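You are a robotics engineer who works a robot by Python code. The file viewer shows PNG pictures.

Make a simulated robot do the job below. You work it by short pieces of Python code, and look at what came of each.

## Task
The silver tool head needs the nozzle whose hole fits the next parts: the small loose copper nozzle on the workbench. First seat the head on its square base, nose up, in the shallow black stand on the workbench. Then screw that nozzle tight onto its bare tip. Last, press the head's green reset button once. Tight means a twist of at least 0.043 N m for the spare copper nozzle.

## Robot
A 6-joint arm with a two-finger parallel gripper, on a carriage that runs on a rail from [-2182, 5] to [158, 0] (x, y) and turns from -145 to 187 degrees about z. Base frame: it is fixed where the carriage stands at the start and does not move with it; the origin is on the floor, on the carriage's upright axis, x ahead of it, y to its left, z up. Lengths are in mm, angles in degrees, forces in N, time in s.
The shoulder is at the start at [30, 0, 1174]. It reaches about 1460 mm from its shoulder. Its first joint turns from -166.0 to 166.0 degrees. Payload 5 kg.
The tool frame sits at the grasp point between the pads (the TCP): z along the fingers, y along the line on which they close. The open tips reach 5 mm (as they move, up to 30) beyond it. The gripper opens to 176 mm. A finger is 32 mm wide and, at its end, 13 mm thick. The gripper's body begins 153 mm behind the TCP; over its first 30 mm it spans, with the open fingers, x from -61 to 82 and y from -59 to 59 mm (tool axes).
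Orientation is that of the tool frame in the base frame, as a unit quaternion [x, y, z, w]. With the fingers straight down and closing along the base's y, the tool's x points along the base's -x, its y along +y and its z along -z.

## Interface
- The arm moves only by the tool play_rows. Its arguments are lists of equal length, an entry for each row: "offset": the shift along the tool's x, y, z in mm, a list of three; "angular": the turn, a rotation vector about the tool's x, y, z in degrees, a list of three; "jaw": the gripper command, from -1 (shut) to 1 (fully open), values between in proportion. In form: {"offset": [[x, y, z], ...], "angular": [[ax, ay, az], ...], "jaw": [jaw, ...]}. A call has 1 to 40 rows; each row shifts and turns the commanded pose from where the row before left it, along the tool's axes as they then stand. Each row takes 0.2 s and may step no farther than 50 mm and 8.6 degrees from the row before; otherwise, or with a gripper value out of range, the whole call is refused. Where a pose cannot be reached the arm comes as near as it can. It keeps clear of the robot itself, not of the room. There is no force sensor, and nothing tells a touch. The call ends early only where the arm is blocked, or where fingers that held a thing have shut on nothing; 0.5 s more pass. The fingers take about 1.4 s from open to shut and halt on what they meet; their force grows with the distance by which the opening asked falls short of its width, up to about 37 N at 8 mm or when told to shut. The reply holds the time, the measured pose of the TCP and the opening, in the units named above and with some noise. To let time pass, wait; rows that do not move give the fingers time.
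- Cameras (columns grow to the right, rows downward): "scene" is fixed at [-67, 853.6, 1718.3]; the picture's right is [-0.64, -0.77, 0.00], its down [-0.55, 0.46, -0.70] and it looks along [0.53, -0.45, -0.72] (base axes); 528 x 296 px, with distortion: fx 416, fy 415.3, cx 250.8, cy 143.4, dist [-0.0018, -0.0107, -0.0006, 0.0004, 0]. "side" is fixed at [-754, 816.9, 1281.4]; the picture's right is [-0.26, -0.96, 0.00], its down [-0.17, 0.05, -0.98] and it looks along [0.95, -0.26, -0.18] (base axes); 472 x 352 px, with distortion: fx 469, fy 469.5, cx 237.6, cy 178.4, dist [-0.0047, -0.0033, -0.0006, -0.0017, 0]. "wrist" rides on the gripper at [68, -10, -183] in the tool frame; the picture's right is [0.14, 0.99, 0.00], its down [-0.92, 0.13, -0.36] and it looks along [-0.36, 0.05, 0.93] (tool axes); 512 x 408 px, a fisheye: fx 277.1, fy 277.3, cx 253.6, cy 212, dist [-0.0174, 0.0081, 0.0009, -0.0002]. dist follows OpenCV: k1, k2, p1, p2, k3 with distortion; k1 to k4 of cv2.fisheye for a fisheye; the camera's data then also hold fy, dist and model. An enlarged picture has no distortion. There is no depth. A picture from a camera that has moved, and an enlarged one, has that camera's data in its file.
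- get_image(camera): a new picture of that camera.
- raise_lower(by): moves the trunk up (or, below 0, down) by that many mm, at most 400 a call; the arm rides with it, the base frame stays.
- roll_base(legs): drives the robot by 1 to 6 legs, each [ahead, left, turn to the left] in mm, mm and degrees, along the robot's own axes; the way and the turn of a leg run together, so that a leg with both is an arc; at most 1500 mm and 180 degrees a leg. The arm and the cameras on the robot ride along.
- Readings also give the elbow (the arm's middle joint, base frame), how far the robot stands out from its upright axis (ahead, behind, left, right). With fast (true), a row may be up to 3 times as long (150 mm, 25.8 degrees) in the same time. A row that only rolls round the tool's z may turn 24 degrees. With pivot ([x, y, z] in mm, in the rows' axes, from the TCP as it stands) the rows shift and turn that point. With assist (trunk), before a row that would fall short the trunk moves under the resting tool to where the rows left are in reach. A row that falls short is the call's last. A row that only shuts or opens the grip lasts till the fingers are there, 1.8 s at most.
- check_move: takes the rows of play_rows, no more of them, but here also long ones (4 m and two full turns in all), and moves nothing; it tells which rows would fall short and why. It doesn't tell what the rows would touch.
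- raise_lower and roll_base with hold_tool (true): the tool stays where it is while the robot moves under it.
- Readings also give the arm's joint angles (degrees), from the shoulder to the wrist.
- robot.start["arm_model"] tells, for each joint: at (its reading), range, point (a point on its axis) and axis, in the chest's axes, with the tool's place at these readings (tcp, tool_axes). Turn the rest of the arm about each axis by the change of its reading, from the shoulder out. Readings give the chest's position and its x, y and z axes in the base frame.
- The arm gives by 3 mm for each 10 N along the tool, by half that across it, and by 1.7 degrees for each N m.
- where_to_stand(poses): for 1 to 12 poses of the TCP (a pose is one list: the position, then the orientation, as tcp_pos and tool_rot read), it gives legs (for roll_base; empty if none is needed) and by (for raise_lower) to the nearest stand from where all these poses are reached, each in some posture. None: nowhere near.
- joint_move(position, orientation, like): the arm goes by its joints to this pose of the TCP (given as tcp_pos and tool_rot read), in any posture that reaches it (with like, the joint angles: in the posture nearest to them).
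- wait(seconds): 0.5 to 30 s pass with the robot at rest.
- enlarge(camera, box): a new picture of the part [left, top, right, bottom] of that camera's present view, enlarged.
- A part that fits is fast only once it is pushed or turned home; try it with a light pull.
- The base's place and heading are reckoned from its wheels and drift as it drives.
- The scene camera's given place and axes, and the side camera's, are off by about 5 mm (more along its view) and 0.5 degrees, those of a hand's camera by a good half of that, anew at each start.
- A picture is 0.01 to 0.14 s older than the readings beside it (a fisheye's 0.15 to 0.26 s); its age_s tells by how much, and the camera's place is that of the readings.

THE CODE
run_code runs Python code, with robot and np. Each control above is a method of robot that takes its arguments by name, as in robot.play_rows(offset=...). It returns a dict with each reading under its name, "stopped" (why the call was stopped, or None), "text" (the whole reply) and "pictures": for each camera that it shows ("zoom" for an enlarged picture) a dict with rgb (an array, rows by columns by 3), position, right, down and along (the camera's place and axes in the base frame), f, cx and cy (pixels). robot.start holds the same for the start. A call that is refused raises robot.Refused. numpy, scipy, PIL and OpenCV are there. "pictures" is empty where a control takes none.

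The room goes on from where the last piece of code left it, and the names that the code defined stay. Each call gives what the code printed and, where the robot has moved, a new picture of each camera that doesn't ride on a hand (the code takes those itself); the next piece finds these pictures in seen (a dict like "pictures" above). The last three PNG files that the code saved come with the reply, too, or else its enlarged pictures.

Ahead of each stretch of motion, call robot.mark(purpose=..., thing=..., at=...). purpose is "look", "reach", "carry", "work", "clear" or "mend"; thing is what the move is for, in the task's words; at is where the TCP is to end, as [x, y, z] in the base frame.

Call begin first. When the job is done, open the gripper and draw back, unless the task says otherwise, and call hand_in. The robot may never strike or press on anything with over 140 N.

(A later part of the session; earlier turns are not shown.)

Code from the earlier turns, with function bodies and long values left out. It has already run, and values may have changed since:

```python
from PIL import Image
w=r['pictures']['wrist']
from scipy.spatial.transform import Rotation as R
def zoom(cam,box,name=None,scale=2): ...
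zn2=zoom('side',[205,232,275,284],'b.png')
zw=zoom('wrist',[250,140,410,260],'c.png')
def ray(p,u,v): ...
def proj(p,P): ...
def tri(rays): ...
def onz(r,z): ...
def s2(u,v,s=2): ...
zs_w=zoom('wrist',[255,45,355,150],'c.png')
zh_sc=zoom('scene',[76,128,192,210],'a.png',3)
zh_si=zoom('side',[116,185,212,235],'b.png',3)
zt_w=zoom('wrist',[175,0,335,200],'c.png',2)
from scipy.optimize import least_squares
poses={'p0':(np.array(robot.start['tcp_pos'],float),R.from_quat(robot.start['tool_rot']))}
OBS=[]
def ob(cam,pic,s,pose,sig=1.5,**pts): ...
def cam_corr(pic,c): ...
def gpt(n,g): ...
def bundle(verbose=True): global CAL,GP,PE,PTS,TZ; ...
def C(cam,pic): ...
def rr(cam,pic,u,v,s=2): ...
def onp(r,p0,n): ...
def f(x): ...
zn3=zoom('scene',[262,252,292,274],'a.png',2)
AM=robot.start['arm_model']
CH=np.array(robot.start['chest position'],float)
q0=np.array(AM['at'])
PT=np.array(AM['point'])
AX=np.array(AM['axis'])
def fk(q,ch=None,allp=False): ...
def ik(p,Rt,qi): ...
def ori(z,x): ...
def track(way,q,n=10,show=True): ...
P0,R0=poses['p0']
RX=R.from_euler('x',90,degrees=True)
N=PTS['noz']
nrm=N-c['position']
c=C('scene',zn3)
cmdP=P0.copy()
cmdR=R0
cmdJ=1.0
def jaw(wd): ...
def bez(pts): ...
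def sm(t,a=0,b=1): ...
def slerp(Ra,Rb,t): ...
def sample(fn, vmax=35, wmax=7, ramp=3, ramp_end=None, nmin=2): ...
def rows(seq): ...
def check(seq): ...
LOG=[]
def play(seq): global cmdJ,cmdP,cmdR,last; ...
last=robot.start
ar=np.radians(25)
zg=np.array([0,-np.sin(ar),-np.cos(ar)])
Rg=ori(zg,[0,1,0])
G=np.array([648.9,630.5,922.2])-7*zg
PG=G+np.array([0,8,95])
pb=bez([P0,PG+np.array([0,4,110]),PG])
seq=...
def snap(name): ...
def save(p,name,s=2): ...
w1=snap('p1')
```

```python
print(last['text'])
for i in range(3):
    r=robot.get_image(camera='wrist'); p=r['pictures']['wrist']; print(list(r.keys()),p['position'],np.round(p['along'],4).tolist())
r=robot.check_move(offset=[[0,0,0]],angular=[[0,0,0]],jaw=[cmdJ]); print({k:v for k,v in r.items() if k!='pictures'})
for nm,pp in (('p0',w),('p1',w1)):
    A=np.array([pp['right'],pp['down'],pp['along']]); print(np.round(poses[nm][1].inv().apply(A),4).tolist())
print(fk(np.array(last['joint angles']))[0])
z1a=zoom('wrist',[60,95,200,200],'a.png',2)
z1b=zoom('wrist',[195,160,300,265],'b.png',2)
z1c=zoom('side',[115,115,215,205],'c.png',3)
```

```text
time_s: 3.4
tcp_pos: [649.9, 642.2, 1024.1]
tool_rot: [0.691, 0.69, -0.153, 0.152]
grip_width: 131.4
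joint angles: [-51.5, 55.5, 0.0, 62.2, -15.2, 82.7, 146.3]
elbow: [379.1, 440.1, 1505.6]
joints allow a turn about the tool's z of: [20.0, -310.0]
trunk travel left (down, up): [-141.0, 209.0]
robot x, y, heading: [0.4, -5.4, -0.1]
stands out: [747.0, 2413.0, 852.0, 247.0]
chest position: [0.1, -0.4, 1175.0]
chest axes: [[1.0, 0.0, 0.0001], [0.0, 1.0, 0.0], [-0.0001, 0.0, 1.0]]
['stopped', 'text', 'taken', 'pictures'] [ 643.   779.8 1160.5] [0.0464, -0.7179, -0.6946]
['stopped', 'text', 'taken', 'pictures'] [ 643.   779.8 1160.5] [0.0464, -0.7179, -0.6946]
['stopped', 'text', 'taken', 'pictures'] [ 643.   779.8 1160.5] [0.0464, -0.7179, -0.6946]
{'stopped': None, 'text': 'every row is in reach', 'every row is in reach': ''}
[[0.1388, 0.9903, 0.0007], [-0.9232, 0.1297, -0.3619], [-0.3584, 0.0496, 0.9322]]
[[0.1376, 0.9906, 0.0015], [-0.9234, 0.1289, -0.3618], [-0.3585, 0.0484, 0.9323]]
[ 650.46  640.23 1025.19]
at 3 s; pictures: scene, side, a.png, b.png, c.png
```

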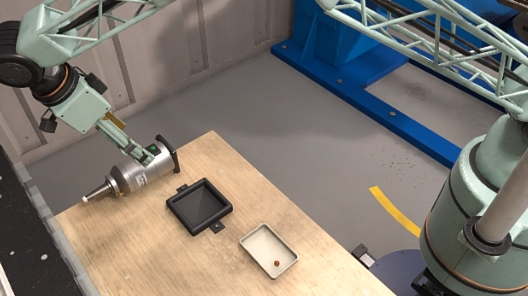

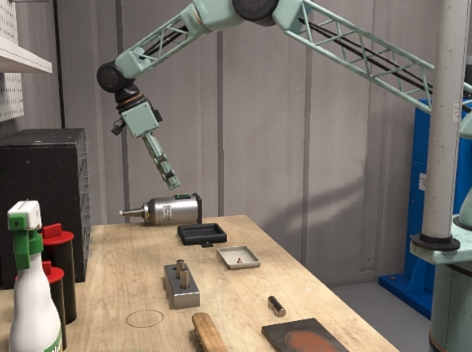

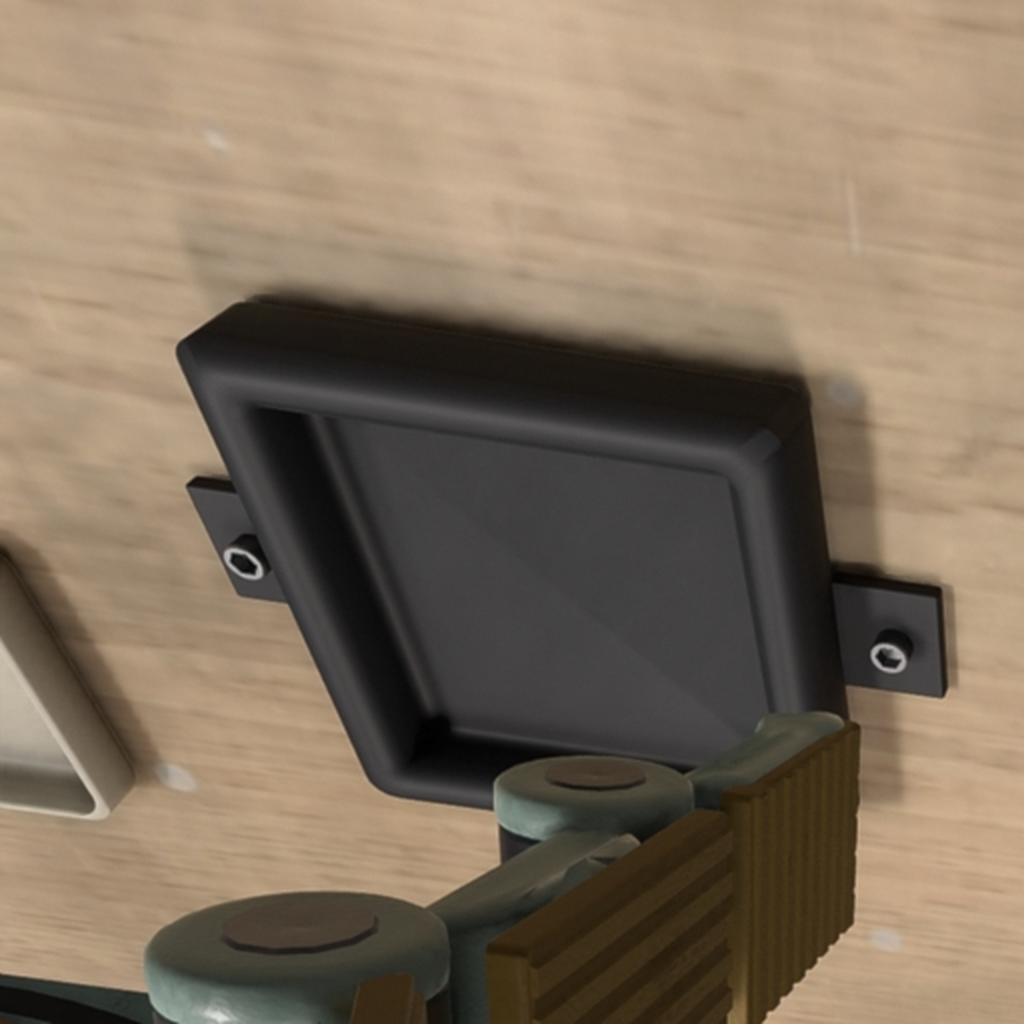

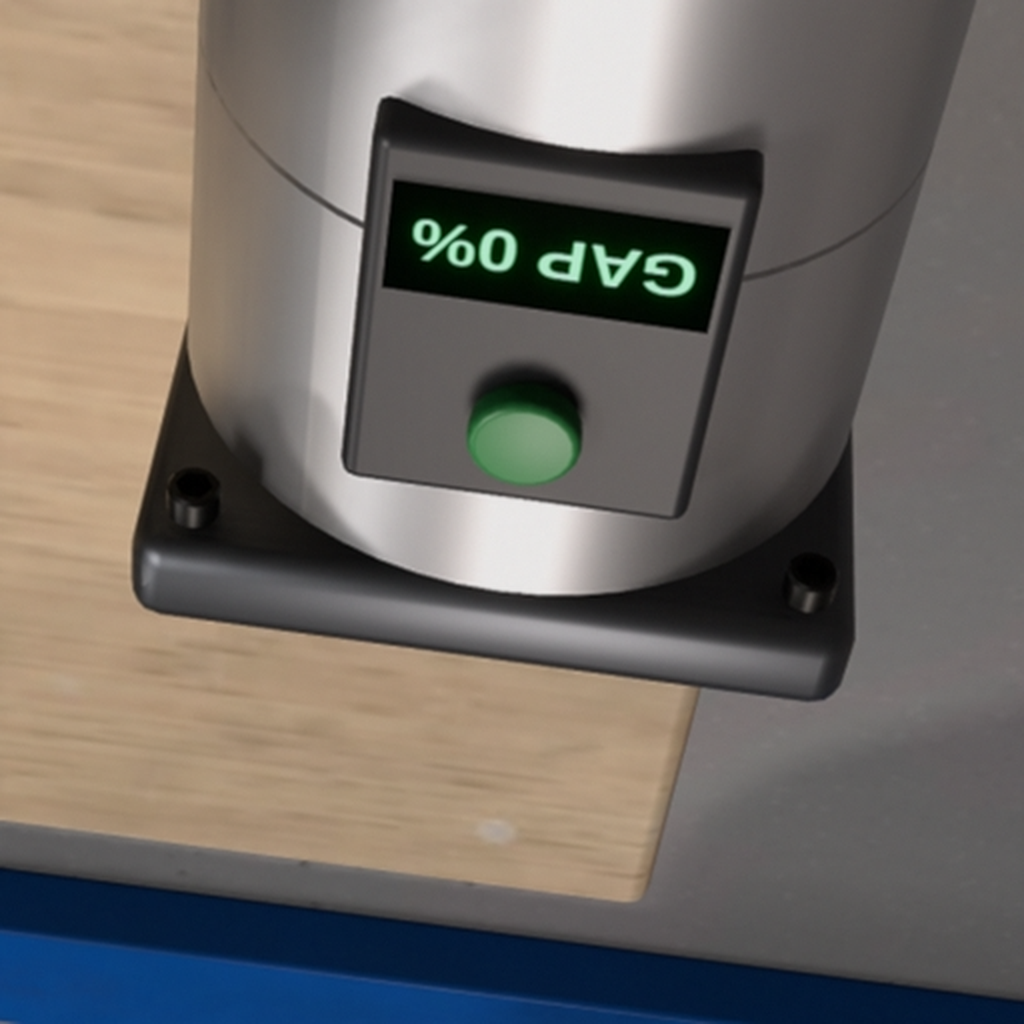

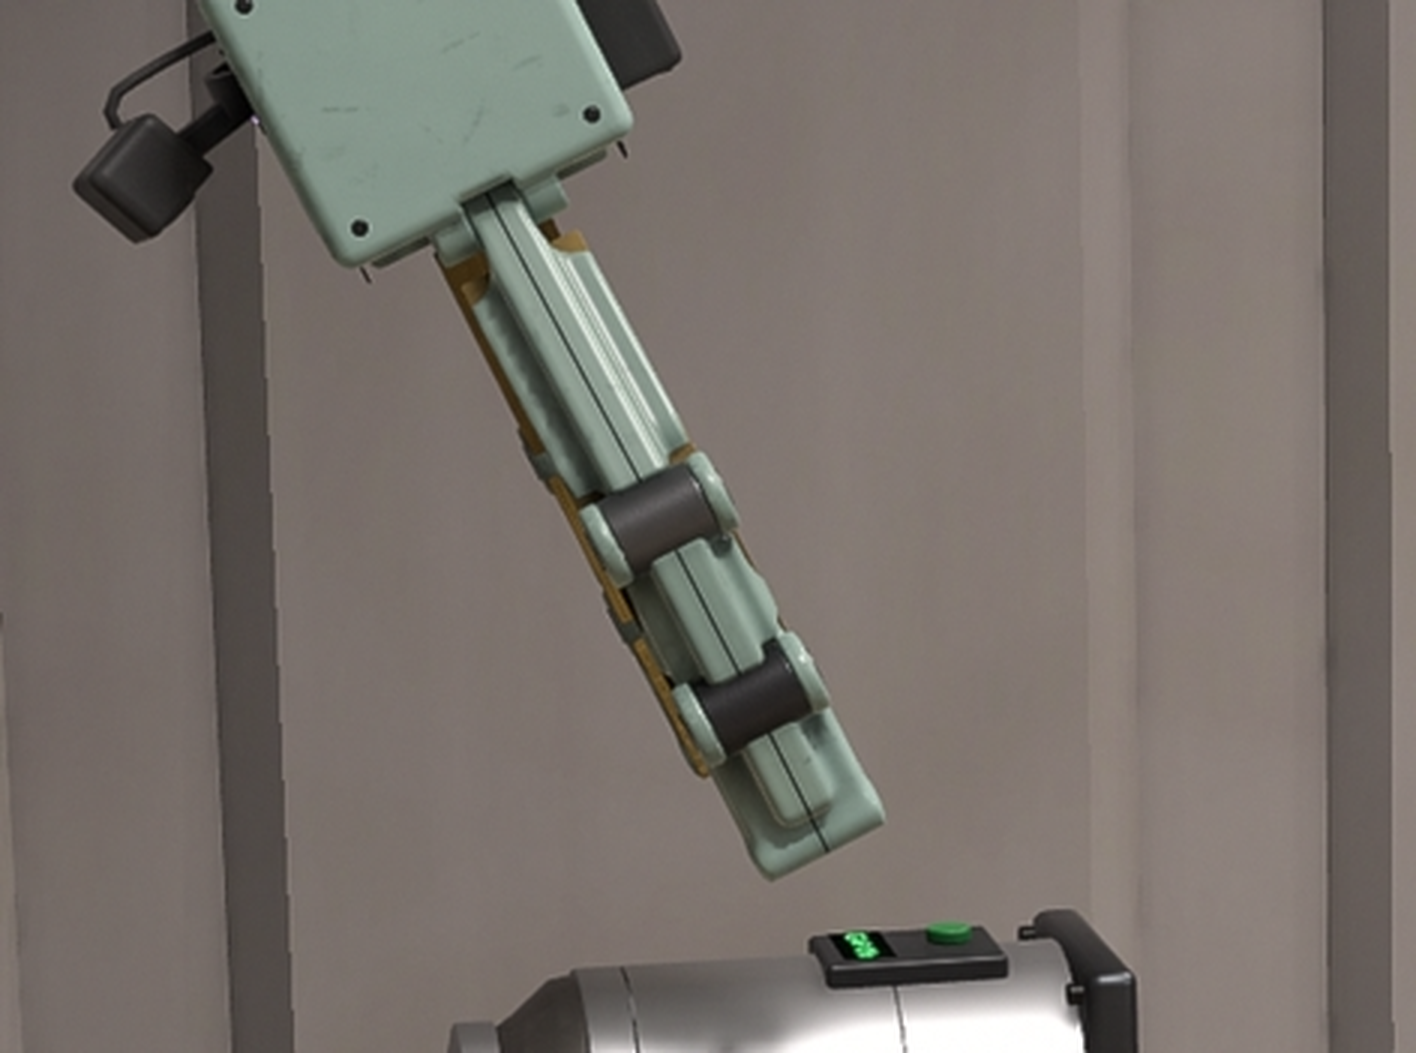

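```python
MA=np.array([[0.1388,0.9903,0.0007],[-0.9232,0.1297,-0.3619],[-0.3584,0.0496,0.9322]]); MA=R.from_matrix(MA.T).as_matrix().T
MP=np.array([68,-10,-183.])
def mount(pic,pose):
    p,Rr=poses[pose]; q=dict(pic); q['position']=p+Rr.apply(MP); q['right'],q['down'],q['along']=Rr.apply(MA); return q
def setpose(name):
    Rm=R.from_quat(last['tool_rot'])
    poses[name]=((np.array(last['tcp_pos'],float)+cmdP)/2,slerp(cmdR,Rm,0.5))
setpose('p1')
ob('wrist',z1a,2,'p1',2,scrA=(243,563),scrB=(889,657),T_s5=(217,140),T_s2=(886,939),T_s6=(176,777),T_s7=(843,390))
ob('wrist',zt_w,2,'p0',2,T_s6=(561,193)); ob('wrist',zs_w,2,'p0',2,T_s7=(619,934))
ob('wrist',z1b,2,'p1',2.5,btn0=(524,445),T_s1=(496,831),hs2=(193,487),hs1=(812,572),d1=(394,180),d2=(729,228),d3=(707,333),d4=(383,287))
ob('wrist',zw,2,'p0',2,d1=(403,513),d2=(378,621),d3=(331,616),d4=(355,507))
ob('scene',zh_sc,3,'p0',2.5,d1=(923,329),d2=(854,243),d3=(904,215),d4=(975,299))
def remount():
    for o in OBS:
        if o['cam']=='wrist': o['pic']=mount(o['pic'],o['pose'])
remount(); bundle()
```

```text
cost 14.91597869060125 203
scene [-0.14  2.05 -1.89  0.26 -0.69  0.19] [1.67 1.74 2.52 0.1  0.1  0.07]
side [-0.58  1.76 -1.61 -0.08  0.27 -0.01] [2.17 2.08 3.36 0.08 0.09 0.06]
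wrist [ 1.72 -1.76 -1.33  0.01  0.14 -0.33] [0.37 0.53 0.96 0.09 0.08 0.06]
g [ 17.44 106.93 -89.87  17.43 105.59 -40.26  15.82  88.29   4.98] tz 879.2740651637371 0.9003119436325907
{'p0': array([-0.08, -0.01, -0.26,  0.02,  0.03,  0.04]), 'p1': array([ 0.11, -0.02,  0.3 , -0.04,  0.02, -0.01])}
T_s1 [659.12 406.75 879.27] [0.62 0.71 0.91]
T_s2 [540.83 466.02 879.27] [0.62 0.57 0.91]
T_s3 [464.18 394.7  879.29] [0.78 0.7  0.91]
T_s4 [429.89 404.13 879.28] [0.81 0.7  0.91]
T_s5 [430.51 667.37 879.3 ] [0.73 0.6  0.9 ]
T_s6 [347.78 493.13 879.25] [0.99 0.79 0.91]
T_s7 [545.83 636.12 879.26] [0.58 0.61 0.91]
brass0 [608.87 712.73 920.64] [0.69 0.64 1.  ]
btn0 [648.99 592.16 968.39] [0.44 0.51 0.87]
d1 [632.64 621.89 965.05] [0.43 0.56 0.93]
d2 [665.18 622.11 965.66] [0.45 0.59 0.96]
d3 [665.4  608.51 965.85] [0.45 0.58 0.94]
d4 [632.71 608.23 965.21] [0.43 0.56 0.92]
hs1 [684.19 567.12 957.53] [0.48 0.54 0.9 ]
hs2 [613.53 566.92 956.82] [0.45 0.5  0.87]
hs3 [615.01 566.33 885.15] [1.1  0.63 1.12]
noz [246.47 533.82 898.32] [1.15 0.71 1.03]
scrA [405.81 577.53 890.14] [0.73 0.54 0.9 ]
scrB [553.61 577.47 890.11] [0.53 0.52 0.91]
at 3 s; pictures: none, as the robot has not moved
```

```python
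G=np.array([649.3,630.5,920.8])-7*zg
def line(p1,R1=None,j1=None,**k):
    pa,Ra,ja=cmdP.copy(),cmdR,cmdJ
    R1=Ra if R1 is None else R1; j1=ja if j1 is None else j1; p1=np.array(p1,float)
    return sample(lambda t:(pa+(p1-pa)*t,slerp(Ra,R1,t),ja+(j1-ja)*t),**k)
robot.mark(purpose='reach',thing='silver tool head',at=G.tolist())
r=play(line(G,vmax=28,ramp=1,ramp_end=3)+[(G,Rg,-1)])
w2=snap('p2'); setpose('p2'); save(w2,'a.png')
z2s=zoom('side',[110,165,220,240],'b.png',3)
z2w=zoom('wrist',[190,220,320,350],'c.png',2)
```

```text
t 6.2 stopped None tcp [649.1, 631.7, 928.4] err [-0.2  -1.76  1.26] rot err(base) [0.09 0.1  0.06] grip 82.6 q [-51.2, 59.2, 0.0, 66.4, -15.8, 74.8, 148.2] chest [0.2, -0.4, 1175.0]
at 6 s; pictures: scene, side, a.png, b.png, c.png
```

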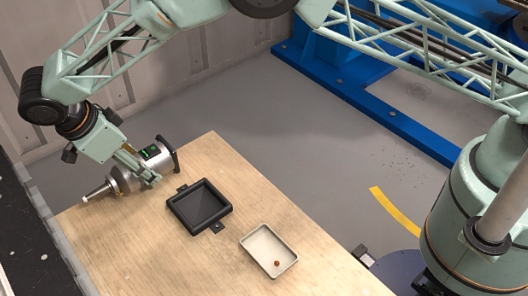

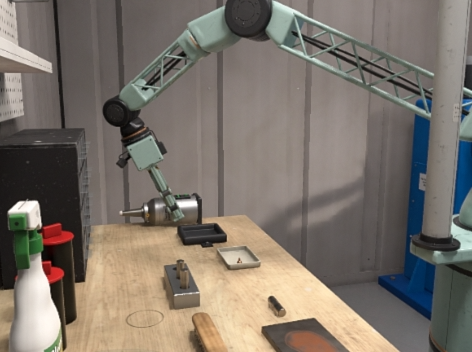

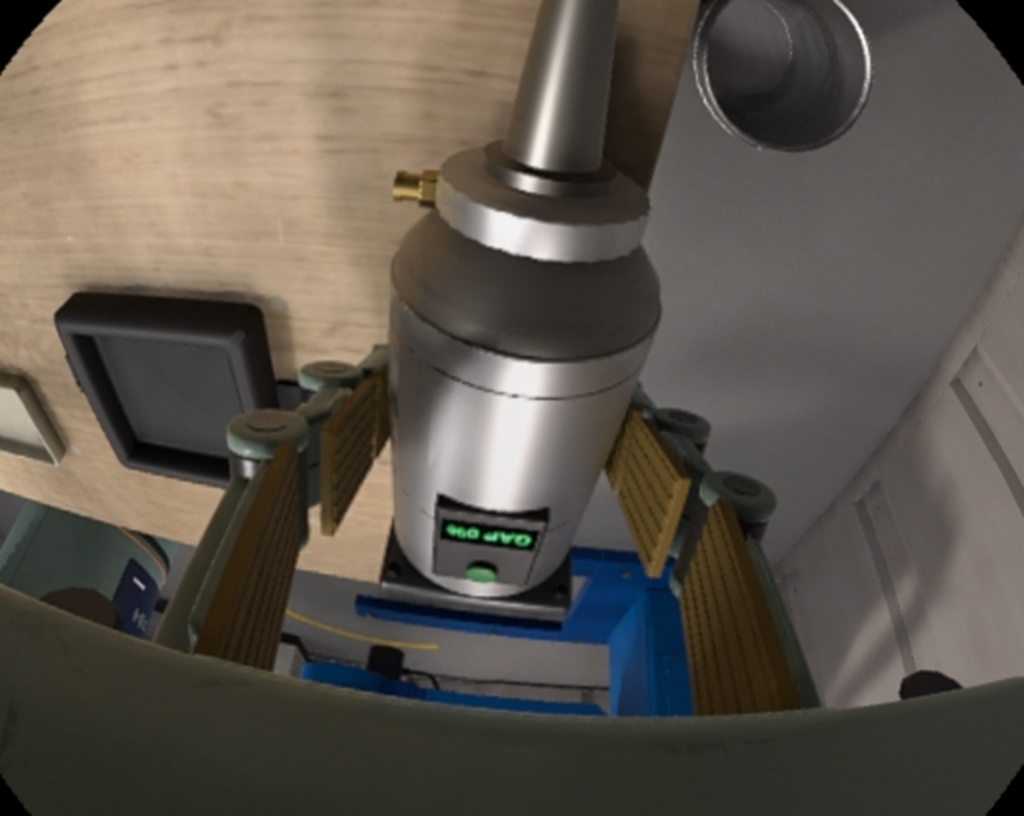

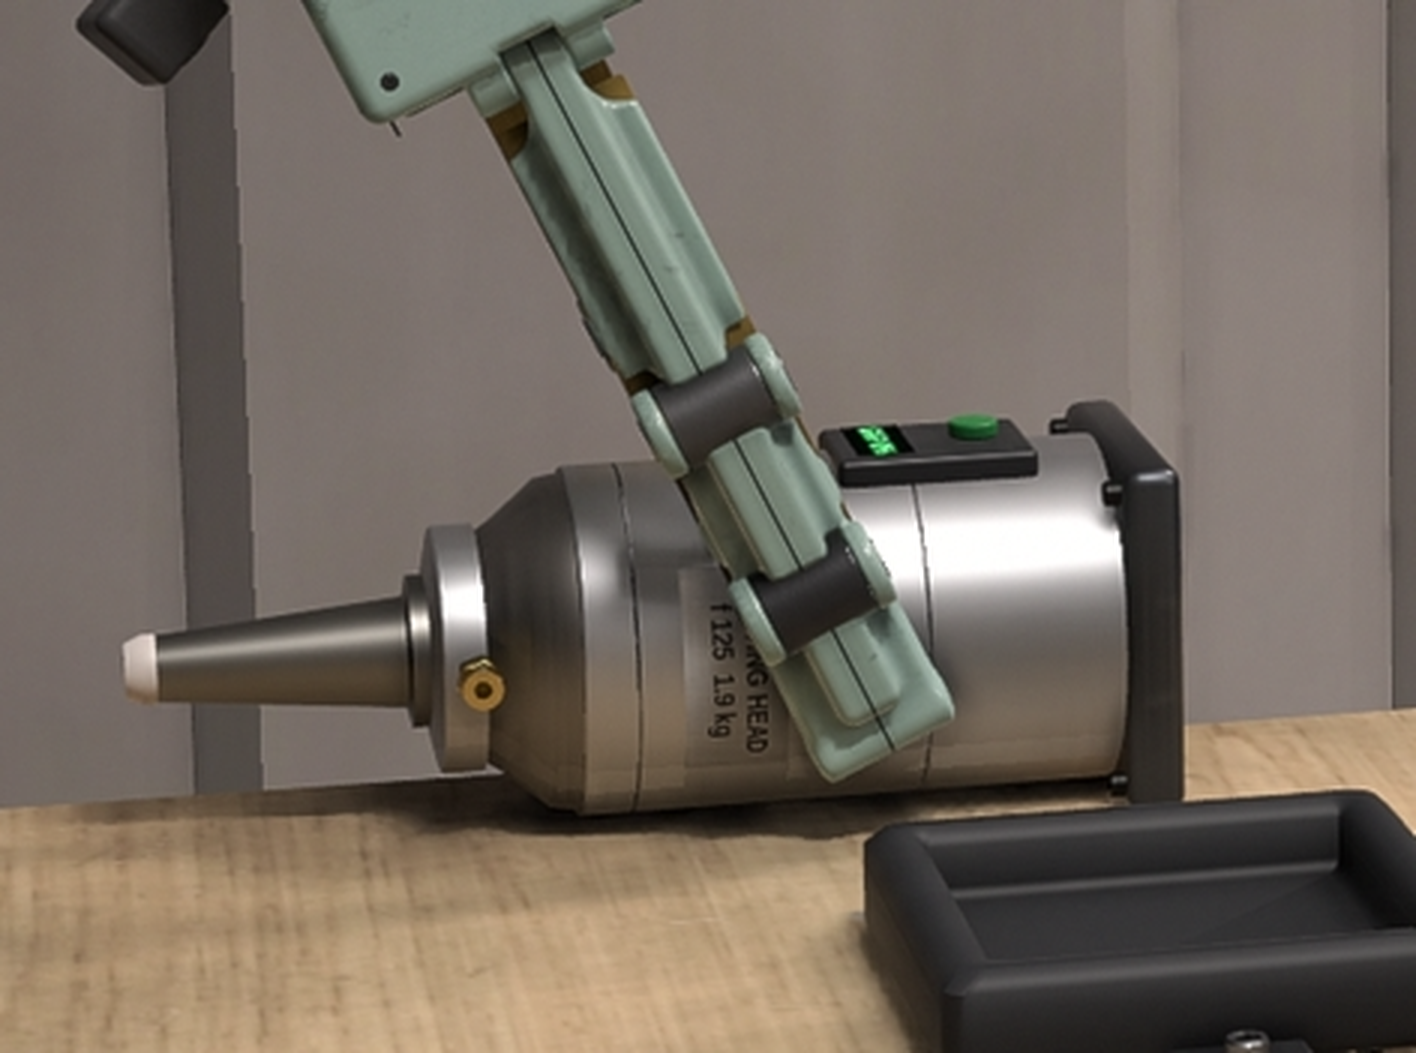

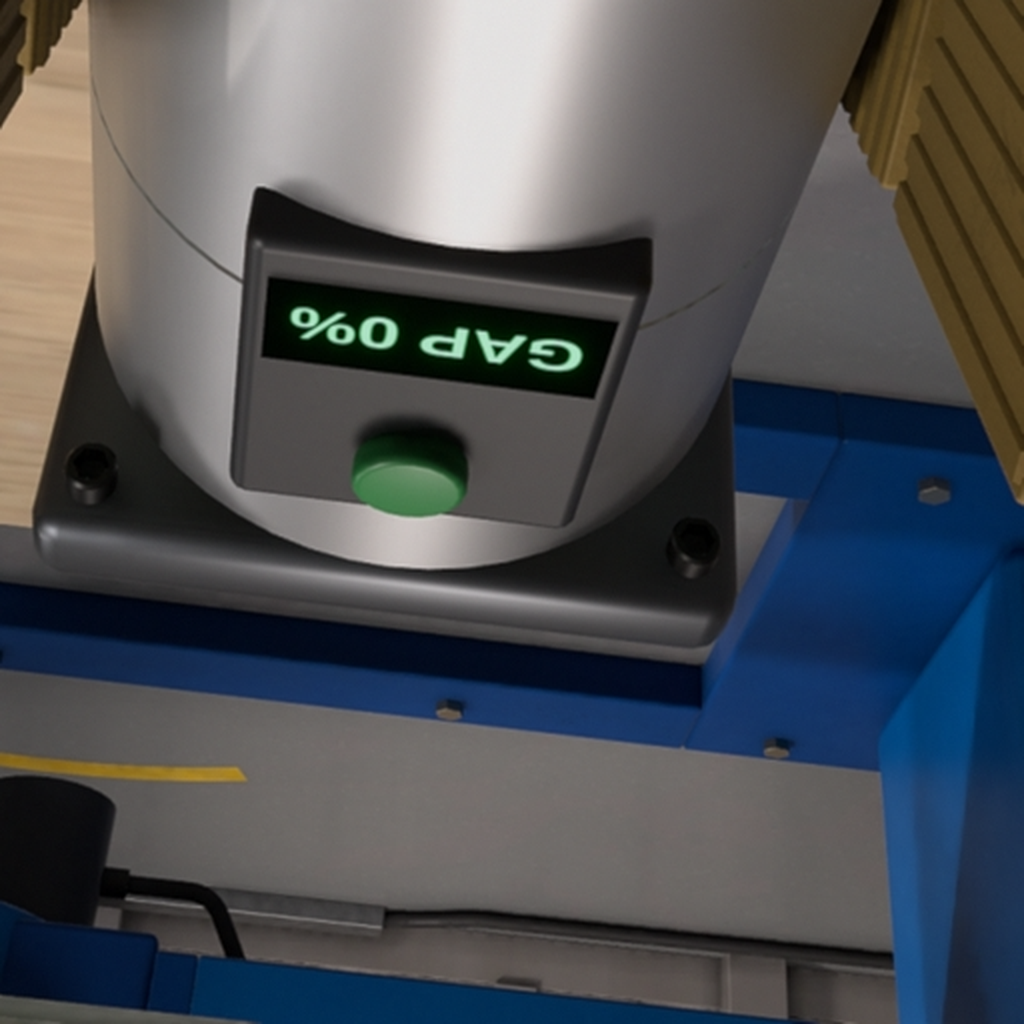

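```python
SC=(PTS['scrA']+PTS['scrB'])/2
Rp=RX*Rg; zp=Rp.apply([0,0,1])
SEAT=np.array([SC[0],SC[1],886.5+81])-7*zp
print(SEAT)
robot.mark(purpose='carry',thing='silver tool head',at=SEAT.tolist())
pb=bez([G,G+[0,0,30],G+[-10,-3,55]])
r=play(sample(lambda t:(pb(t),Rg,-1),vmax=16,ramp=3,ramp_end=1))
w3=snap('p3'); setpose('p3')
z3s=zoom('side',[110,150,220,235],'b.png',3)
z3w=zoom('wrist',[190,220,320,350],'c.png',2)
```

```text
[479.71 571.15 970.46]
t 8.5 stopped None tcp [639.2, 630.8, 982.6] err [-0.1   0.34  0.46] rot err(base) [0.09 0.1  0.06] grip 82.0 q [-51.7, 55.8, 0.0, 66.9, -15.4, 77.8, 147.7] chest [0.7, 0.1, 1174.9]
at 8 s; pictures: scene, side, b.png, c.png
```

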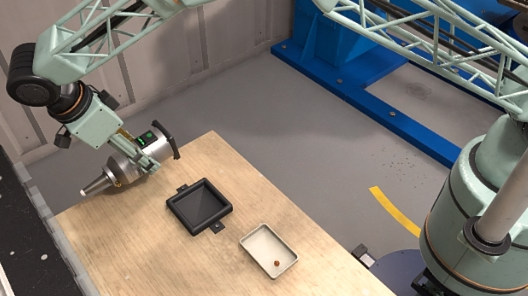

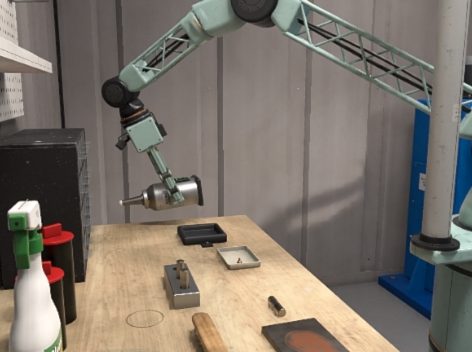

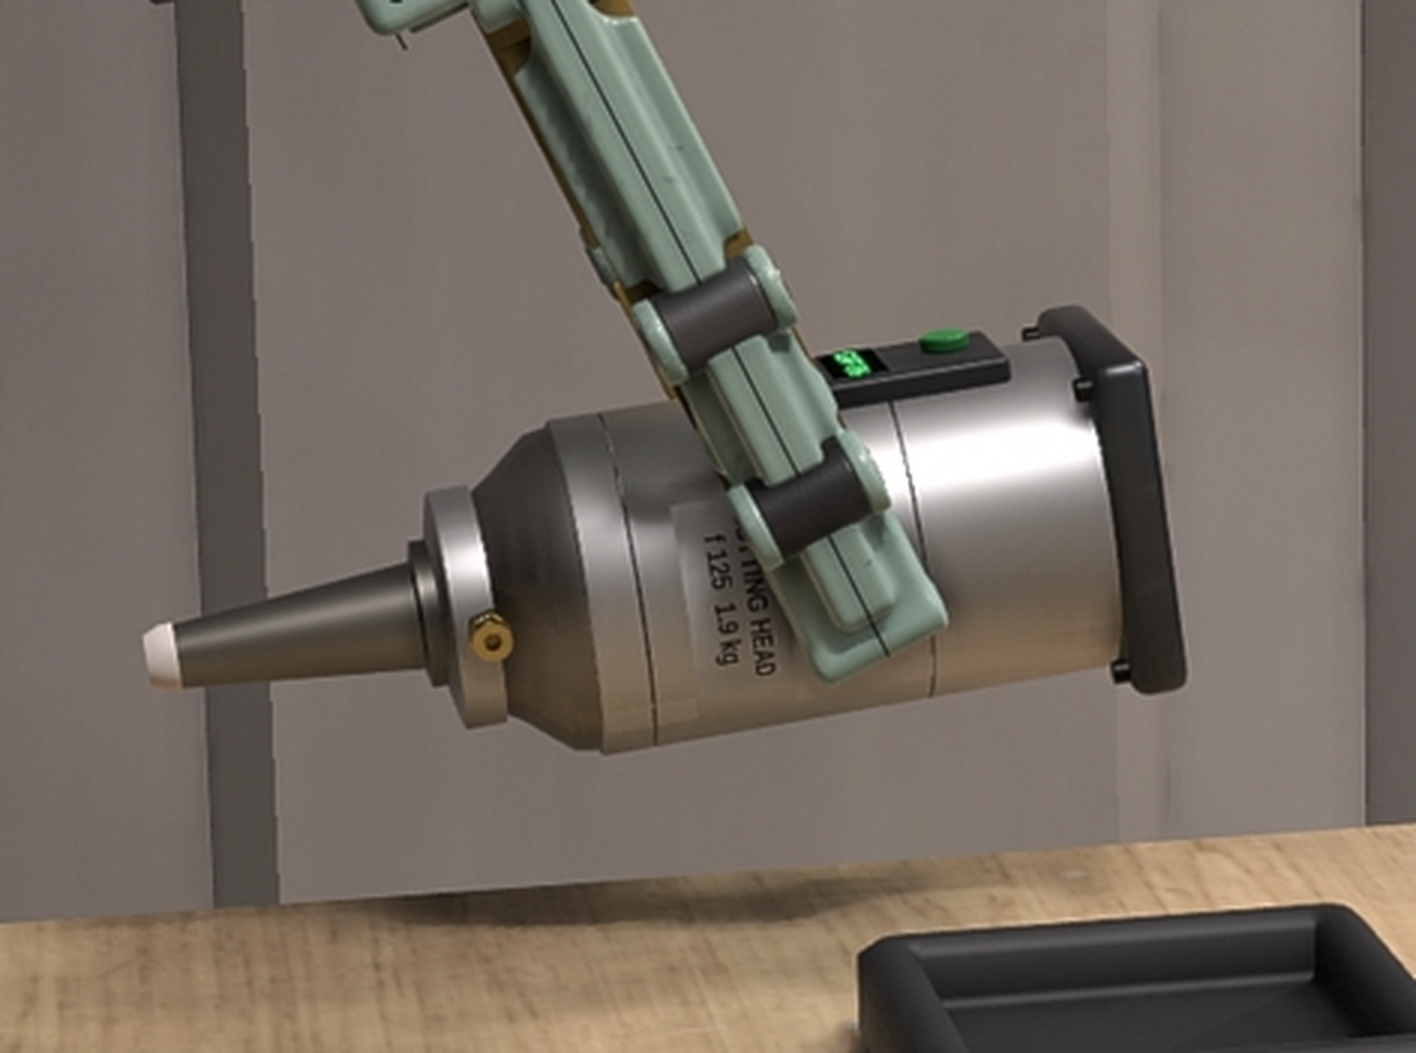

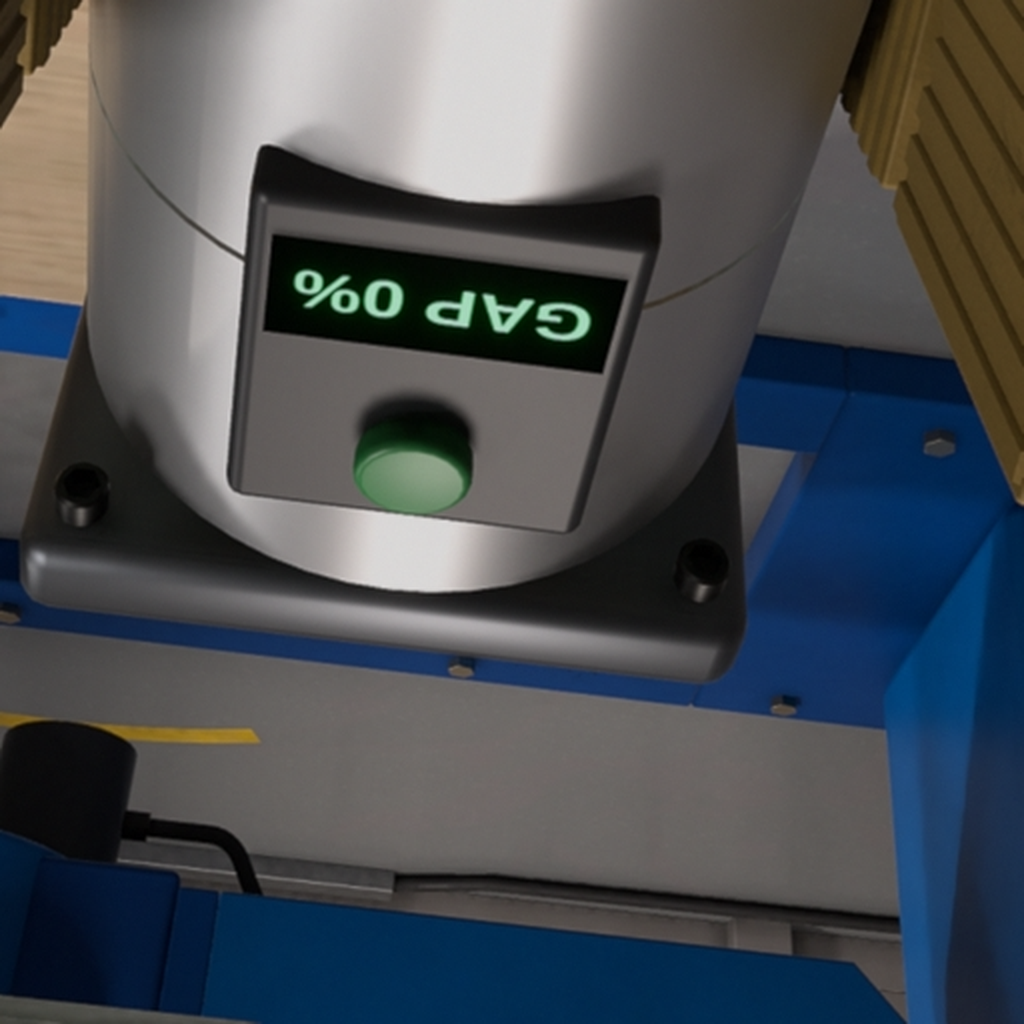

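```python
z3s2=zoom('side',[110,150,220,235],'b.png',3)
print(np.abs(z3s2['rgb'].astype(int)-z3s['rgb']).mean())
```

```text
0.7982077035749352
at 8 s; pictures: b.png
```

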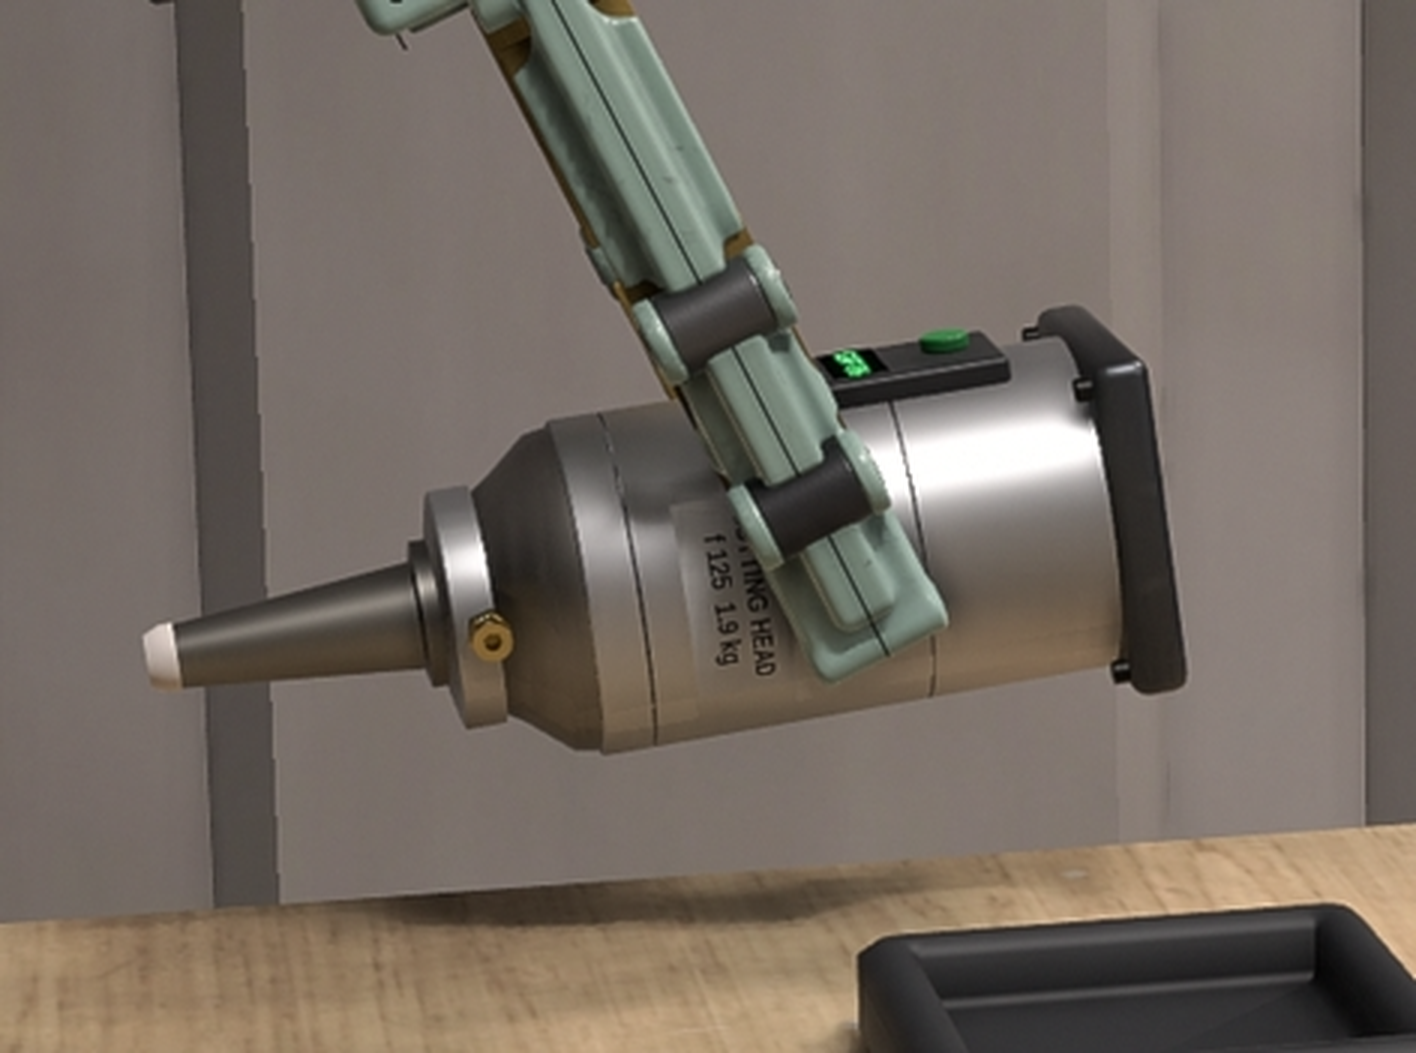

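```python
gp0=cmdP+7*zg
gpb=bez([gp0,gp0+[-25,-8,50],[SC[0],SC[1],1045],[SC[0],SC[1],1005]])
def carry(t,tot=96.5):
    Rr=R.from_euler('x',tot*t,degrees=True)*Rg
    return gpb(t)-Rr.apply([0,0,7]),Rr,-1
full=sample(carry,vmax=20,wmax=5,ramp=4,ramp_end=3); check(full)
seq=sample(lambda t:carry(0.4*t),vmax=18,wmax=5,ramp=4,ramp_end=2)
r=play(seq)
z4s=zoom('side',[115,125,235,225],'b.png',3)
z4w=zoom('wrist',[190,220,320,350],'c.png',2)
```

```text
23 rows; q min [-51.55  31.74   0.    67.84 -15.08  24.49  -3.68] max [-29.62  55.33   0.   137.09 120.77  76.53 147.64] maxstep [ 1.36  3.03  0.    4.81 17.45  7.19 18.15]
every row is in reach
t 11.1 stopped None tcp [570.3, 603.1, 1026.8] err [-2.03 -1.7   0.8 ] rot err(base) [-0.45 -0.01  0.08] grip 82.0 q [-44.2, 35.4, 0.0, 103.6, 17.7, 32.9, 120.0] chest [1.5, 0.8, 1174.6]
at 11 s; pictures: scene, side, b.png, c.png
```

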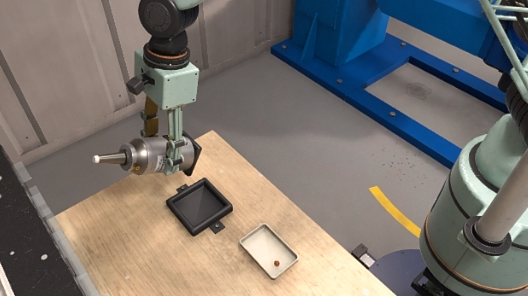

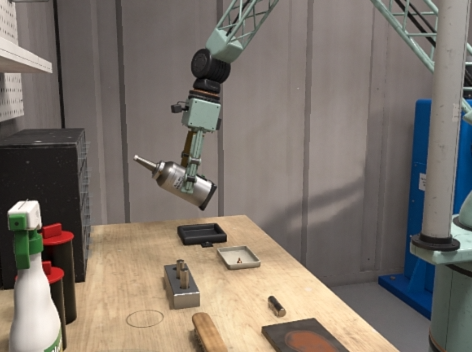

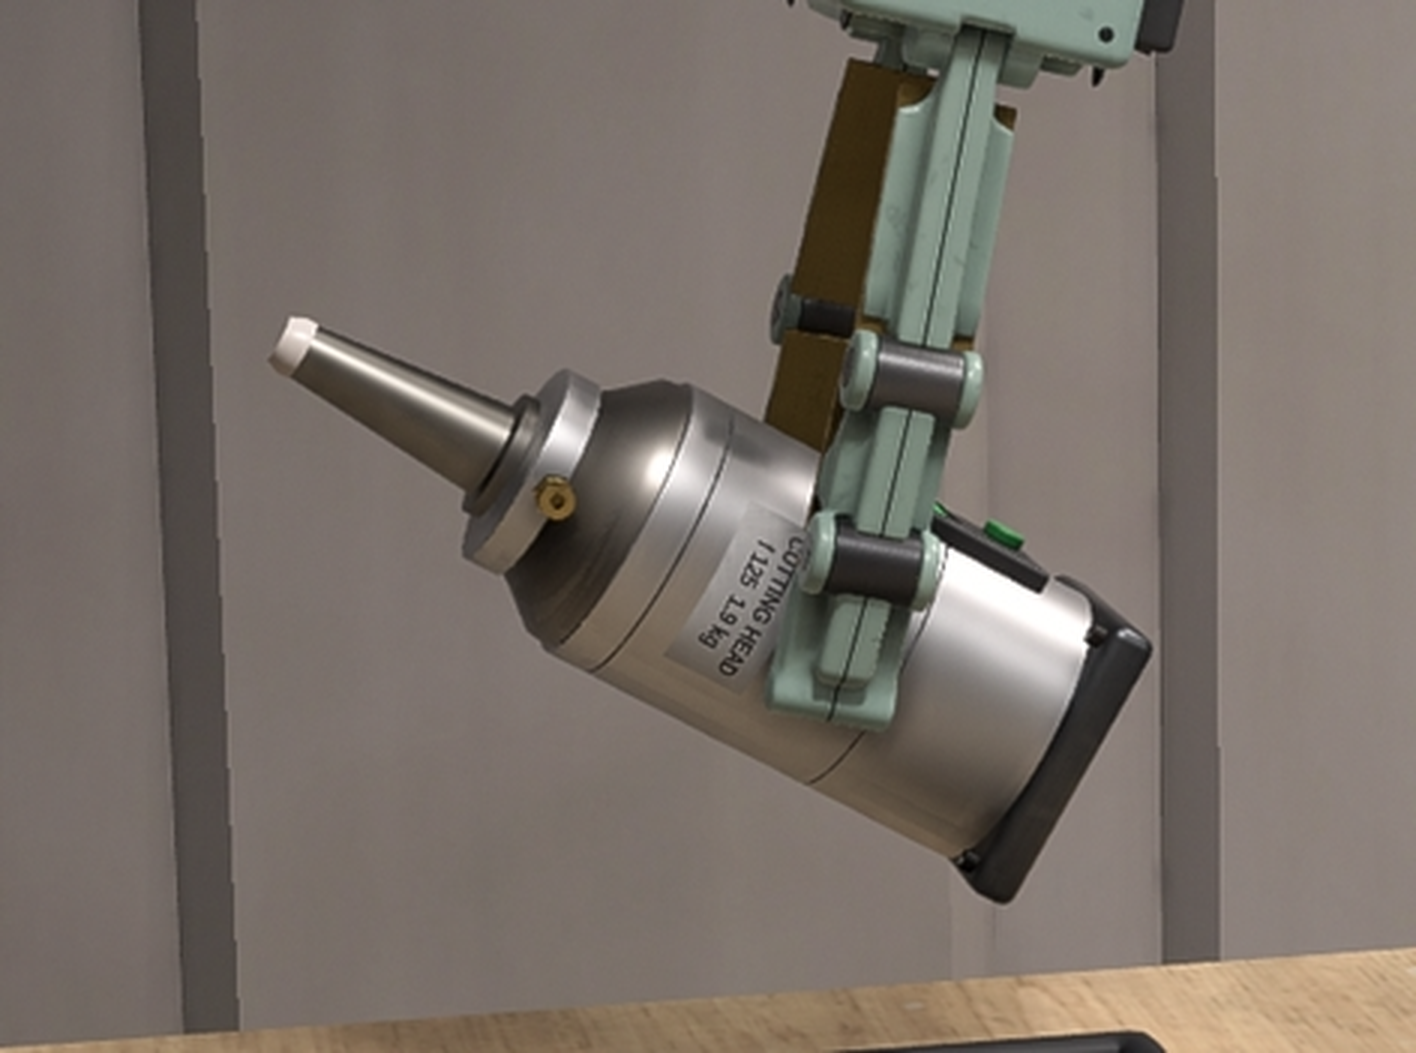

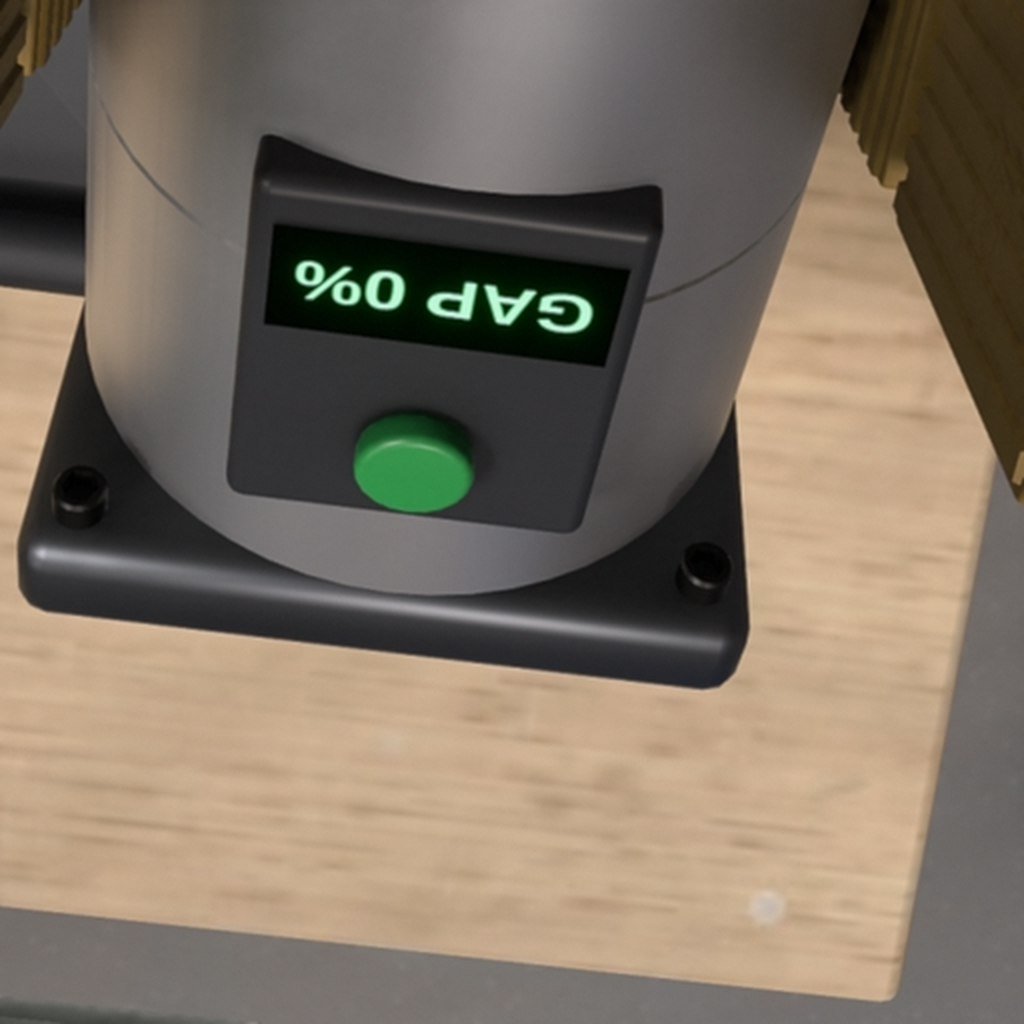

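```python
def rw(pic,pose,u,v,s=2):
    o,d=ray(C('wrist',mount(pic,pose)),*s2(u,v,s))
    if pose in PE:
        p=poses[pose][0]; e=PE[pose]; Re=R.from_rotvec(np.radians(e[3:])); o=p+e[:3]+Re.apply(o-p); d=Re.apply(d)
    return o,d
sil=[rr('side',zh_si,615,343,3),rr('side',zh_si,638,742,3),rr('scene',zh_sc,628,372,3),rr('scene',zh_sc,806,681,3),rw(zw,'p0',570,416),rw(zw,'p0',525,675),
     rr('side',zh_si,1130,310,3),rr('side',zh_si,968,718,3),rr('scene',zh_sc,1064,530,3),rr('scene',zh_sc,1030,158,3),rw(zw,'p0',349,384),rw(zw,'p0',304,645),rw(zw,'p0',200,634),
     rw(z1b,'p1',199,10),rw(z1b,'p1',189,300),rw(z1b,'p1',972,10),rw(z1b,'p1',860,400)]
s=least_squares(f,[648,923,0,0,39]); print(np.round(s.x,4).tolist(),s.fun)
tip0=tri([rr('side',zh_si,55,577,3),rr('scene',zh_sc,241,781,3),rw(zw,'p0',887,591)])[0]; print('tip',tip0)
print('plate',tri([rr('side',zh_si,1262,349,3),rr('scene',zh_sc,1250,243,3),rw(zw,'p0',166,390)]),onp(rr('side',zh_si,1266,560,3),[609,0,0],[1,0,0]))
az=np.array([s.x[2],1,s.x[3]]); HO=np.array([s.x[0],560,s.x[1]])+az*(549.5-560)
az=(az/np.linalg.norm(az)+(tip0-HO)/np.linalg.norm(tip0-HO))/2
HR=ori(az,PTS['hs1']-PTS['hs2']+PTS['d2']-PTS['d1'])
HP={n:HR.inv().apply(PTS[n]-HO) for n in ['btn0','brass0','d1','d2','d3','d4','hs1','hs2','hs3']}; HP['tip']=HR.inv().apply(tip0-HO)
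for n in HP: print(n,HP[n])
def fithead(obs,p,Rr):
    def f(x):
        Rh=R.from_rotvec(x[3:])*Rr
        return np.concatenate([np.cross(p+x[:3]+Rh.apply(HP[n])-o,d)/sg for n,(o,d),sg in obs])
    s=least_squares(f,np.zeros(6)); print('res',np.linalg.norm(s.fun.reshape(-1,3),axis=1))
    return p+s.x[:3],R.from_rotvec(s.x[3:])*Rr
setpose('p4')
for nm,pic,pts in (('p2',z2w,dict(d1=(268,277),d2=(617,321),d3=(595,399),d4=(262,356),btn0=(409,484),hs2=(91,466),hs1=(693,540))),
                   ('p3',z3w,dict(d1=(272,235),d2=(627,280),d3=(603,373),d4=(264,330),btn0=(412,477),hs2=(82,485),hs1=(702,561))),
                   ('p4',z4w,dict(d1=(273,225),d2=(629,269),d3=(605,367),d4=(265,323),btn0=(413,474),hs2=(80,488),hs1=(704,564)))):
    p,Rr=poses[nm]; Rd=Rr*Rg.inv()
    hp,hr=fithead([(n,rw(pic,nm,*uv),0.3) for n,uv in pts.items()],p+Rd.apply(HO-G),Rd*HR)
    print(nm,hp,hr.as_euler('zyx',degrees=True),'in tool',Rr.inv().apply(hp-p),np.degrees(((Rr.inv()*hr)*(Rg.inv()*HR).inv()).as_rotvec()))
print({n:proj(C('side',z4s),hp+hr.apply(HP[n]))*3+1 for n in ('tip','brass0','hs2','hs3')})
```

```text
[649.2973, 921.4446, 0.001, -0.0077, 41.2309] [ 0.16 -0.07 -0.28  0.03 -0.29 -0.1   0.    0.46 -0.43 -0.33 -0.34 -0.16
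  0.76  0.4   0.33 -0.17  0.02]
tip [648.13 791.9  922.55]
plate (array([608.13, 550.18, 963.21]), [0.26, 0.25, 0.33]) [609.   550.01 918.29]
btn0 [  0.38 -46.94  42.57]
brass0 [-40.12   0.08 163.31]
d1 [-15.95 -43.86  72.34]
d2 [ 16.6  -44.06  72.5 ]
d3 [ 16.79 -44.21  58.9 ]
d4 [-15.9  -44.    58.68]
hs1 [ 35.4  -35.58  17.49]
hs2 [-35.27 -35.78  17.43]
hs3 [-34.71  35.91  16.96]
tip [ -0.68  -1.46 242.4 ]
res [0.56 0.32 0.42 0.28 0.4  0.29 0.42]
p2 [648.94 548.77 920.36] [ -0.14   0.   -90.47] in tool [-72.86  -0.3   42.08] [ 0.56 -0.41 -0.1 ]
res [0.5  0.47 0.41 0.2  0.22 0.36 0.36]
p3 [639.14 547.56 981.9 ] [ -0.22  -0.1  -96.69] in tool [-75.11  -0.16  35.48] [ 0.46 -6.64 -0.13]
res [0.55 0.55 0.21 0.17 0.27 0.35 0.34]
p4 [571.19 538.42 975.78] [ -0.22  -0.11 -59.69] in tool [-75.47  -0.17  34.08] [ 0.49 -7.97 -0.14]
{'tip': array([279.12, 340.52]), 'brass0': array([557.04, 507.66]), 'hs2': array([1091.34,  634.96]), 'hs3': array([964.67, 864.21])}
at 11 s; pictures: none, as the robot has not moved
```

```python
HP['tip']=np.array([0,0,242.3])
p,Rr=poses['p4']; hin_p=Rr.inv().apply(hp-p); hin_R=Rr.inv()*hr
Rt=R.from_euler('x',0.2,degrees=True)*hin_R.inv()
Pt=np.array([SC[0],SC[1],918])-Rt.apply(hin_p)
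print(Pt,Rt.apply([0,0,1]))
pa,Ra=cmdP.copy(),cmdR
pb=bez([pa,pa+[-45,-17,9],Pt+[0,0,32],Pt])
seq=sample(lambda t:(pb(t),slerp(Ra,Rt,1-(1-t)**1.3),-1),vmax=18,wmax=4.5,ramp=2,ramp_end=3); check(seq)
print('lowest corner',[round(min((p+Rr.apply(hin_p+hin_R.apply([a,b,0])))[2] for a in(-42,42) for b in (-42,42))) for p,Rr,_ in seq])
robot.mark(purpose='carry',thing='silver tool head',at=(Pt-[0,0,32]).tolist())
r=play(seq); setpose('p5')
z5s=zoom('side',[140,140,270,255],'a.png',3)
z5c=zoom('scene',[130,110,260,240],'b.png',3)
z5w=zoom('wrist',[180,220,320,360],'c.png',2)
```

```text
[ 480.02  566.59 1000.08] [-0.    0.96 -0.29]
16 rows; q min [-43.81  32.38   0.   104.85  21.3   24.76  -5.28] max [-28.81  48.86   0.   137.1  119.99  76.18 116.37] maxstep [ 1.27  2.92  0.    3.52 15.2   6.5  15.97]
every row is in reach
lowest corner [938, 937, 936, 935, 934, 933, 933, 932, 932, 931, 931, 930, 927, 924, 921, 918]
t 14.7 stopped None tcp [478.1, 566.8, 998.7] err [-1.92  0.21 -1.38] rot err(base) [ 0.05 -0.    0.22] grip 82.3 q [-28.7, 48.8, 0.0, 137.1, 119.6, 76.1, -5.3] chest [1.4, 0.7, 1174.7]
at 15 s; pictures: scene, side, a.png, b.png, c.png
```

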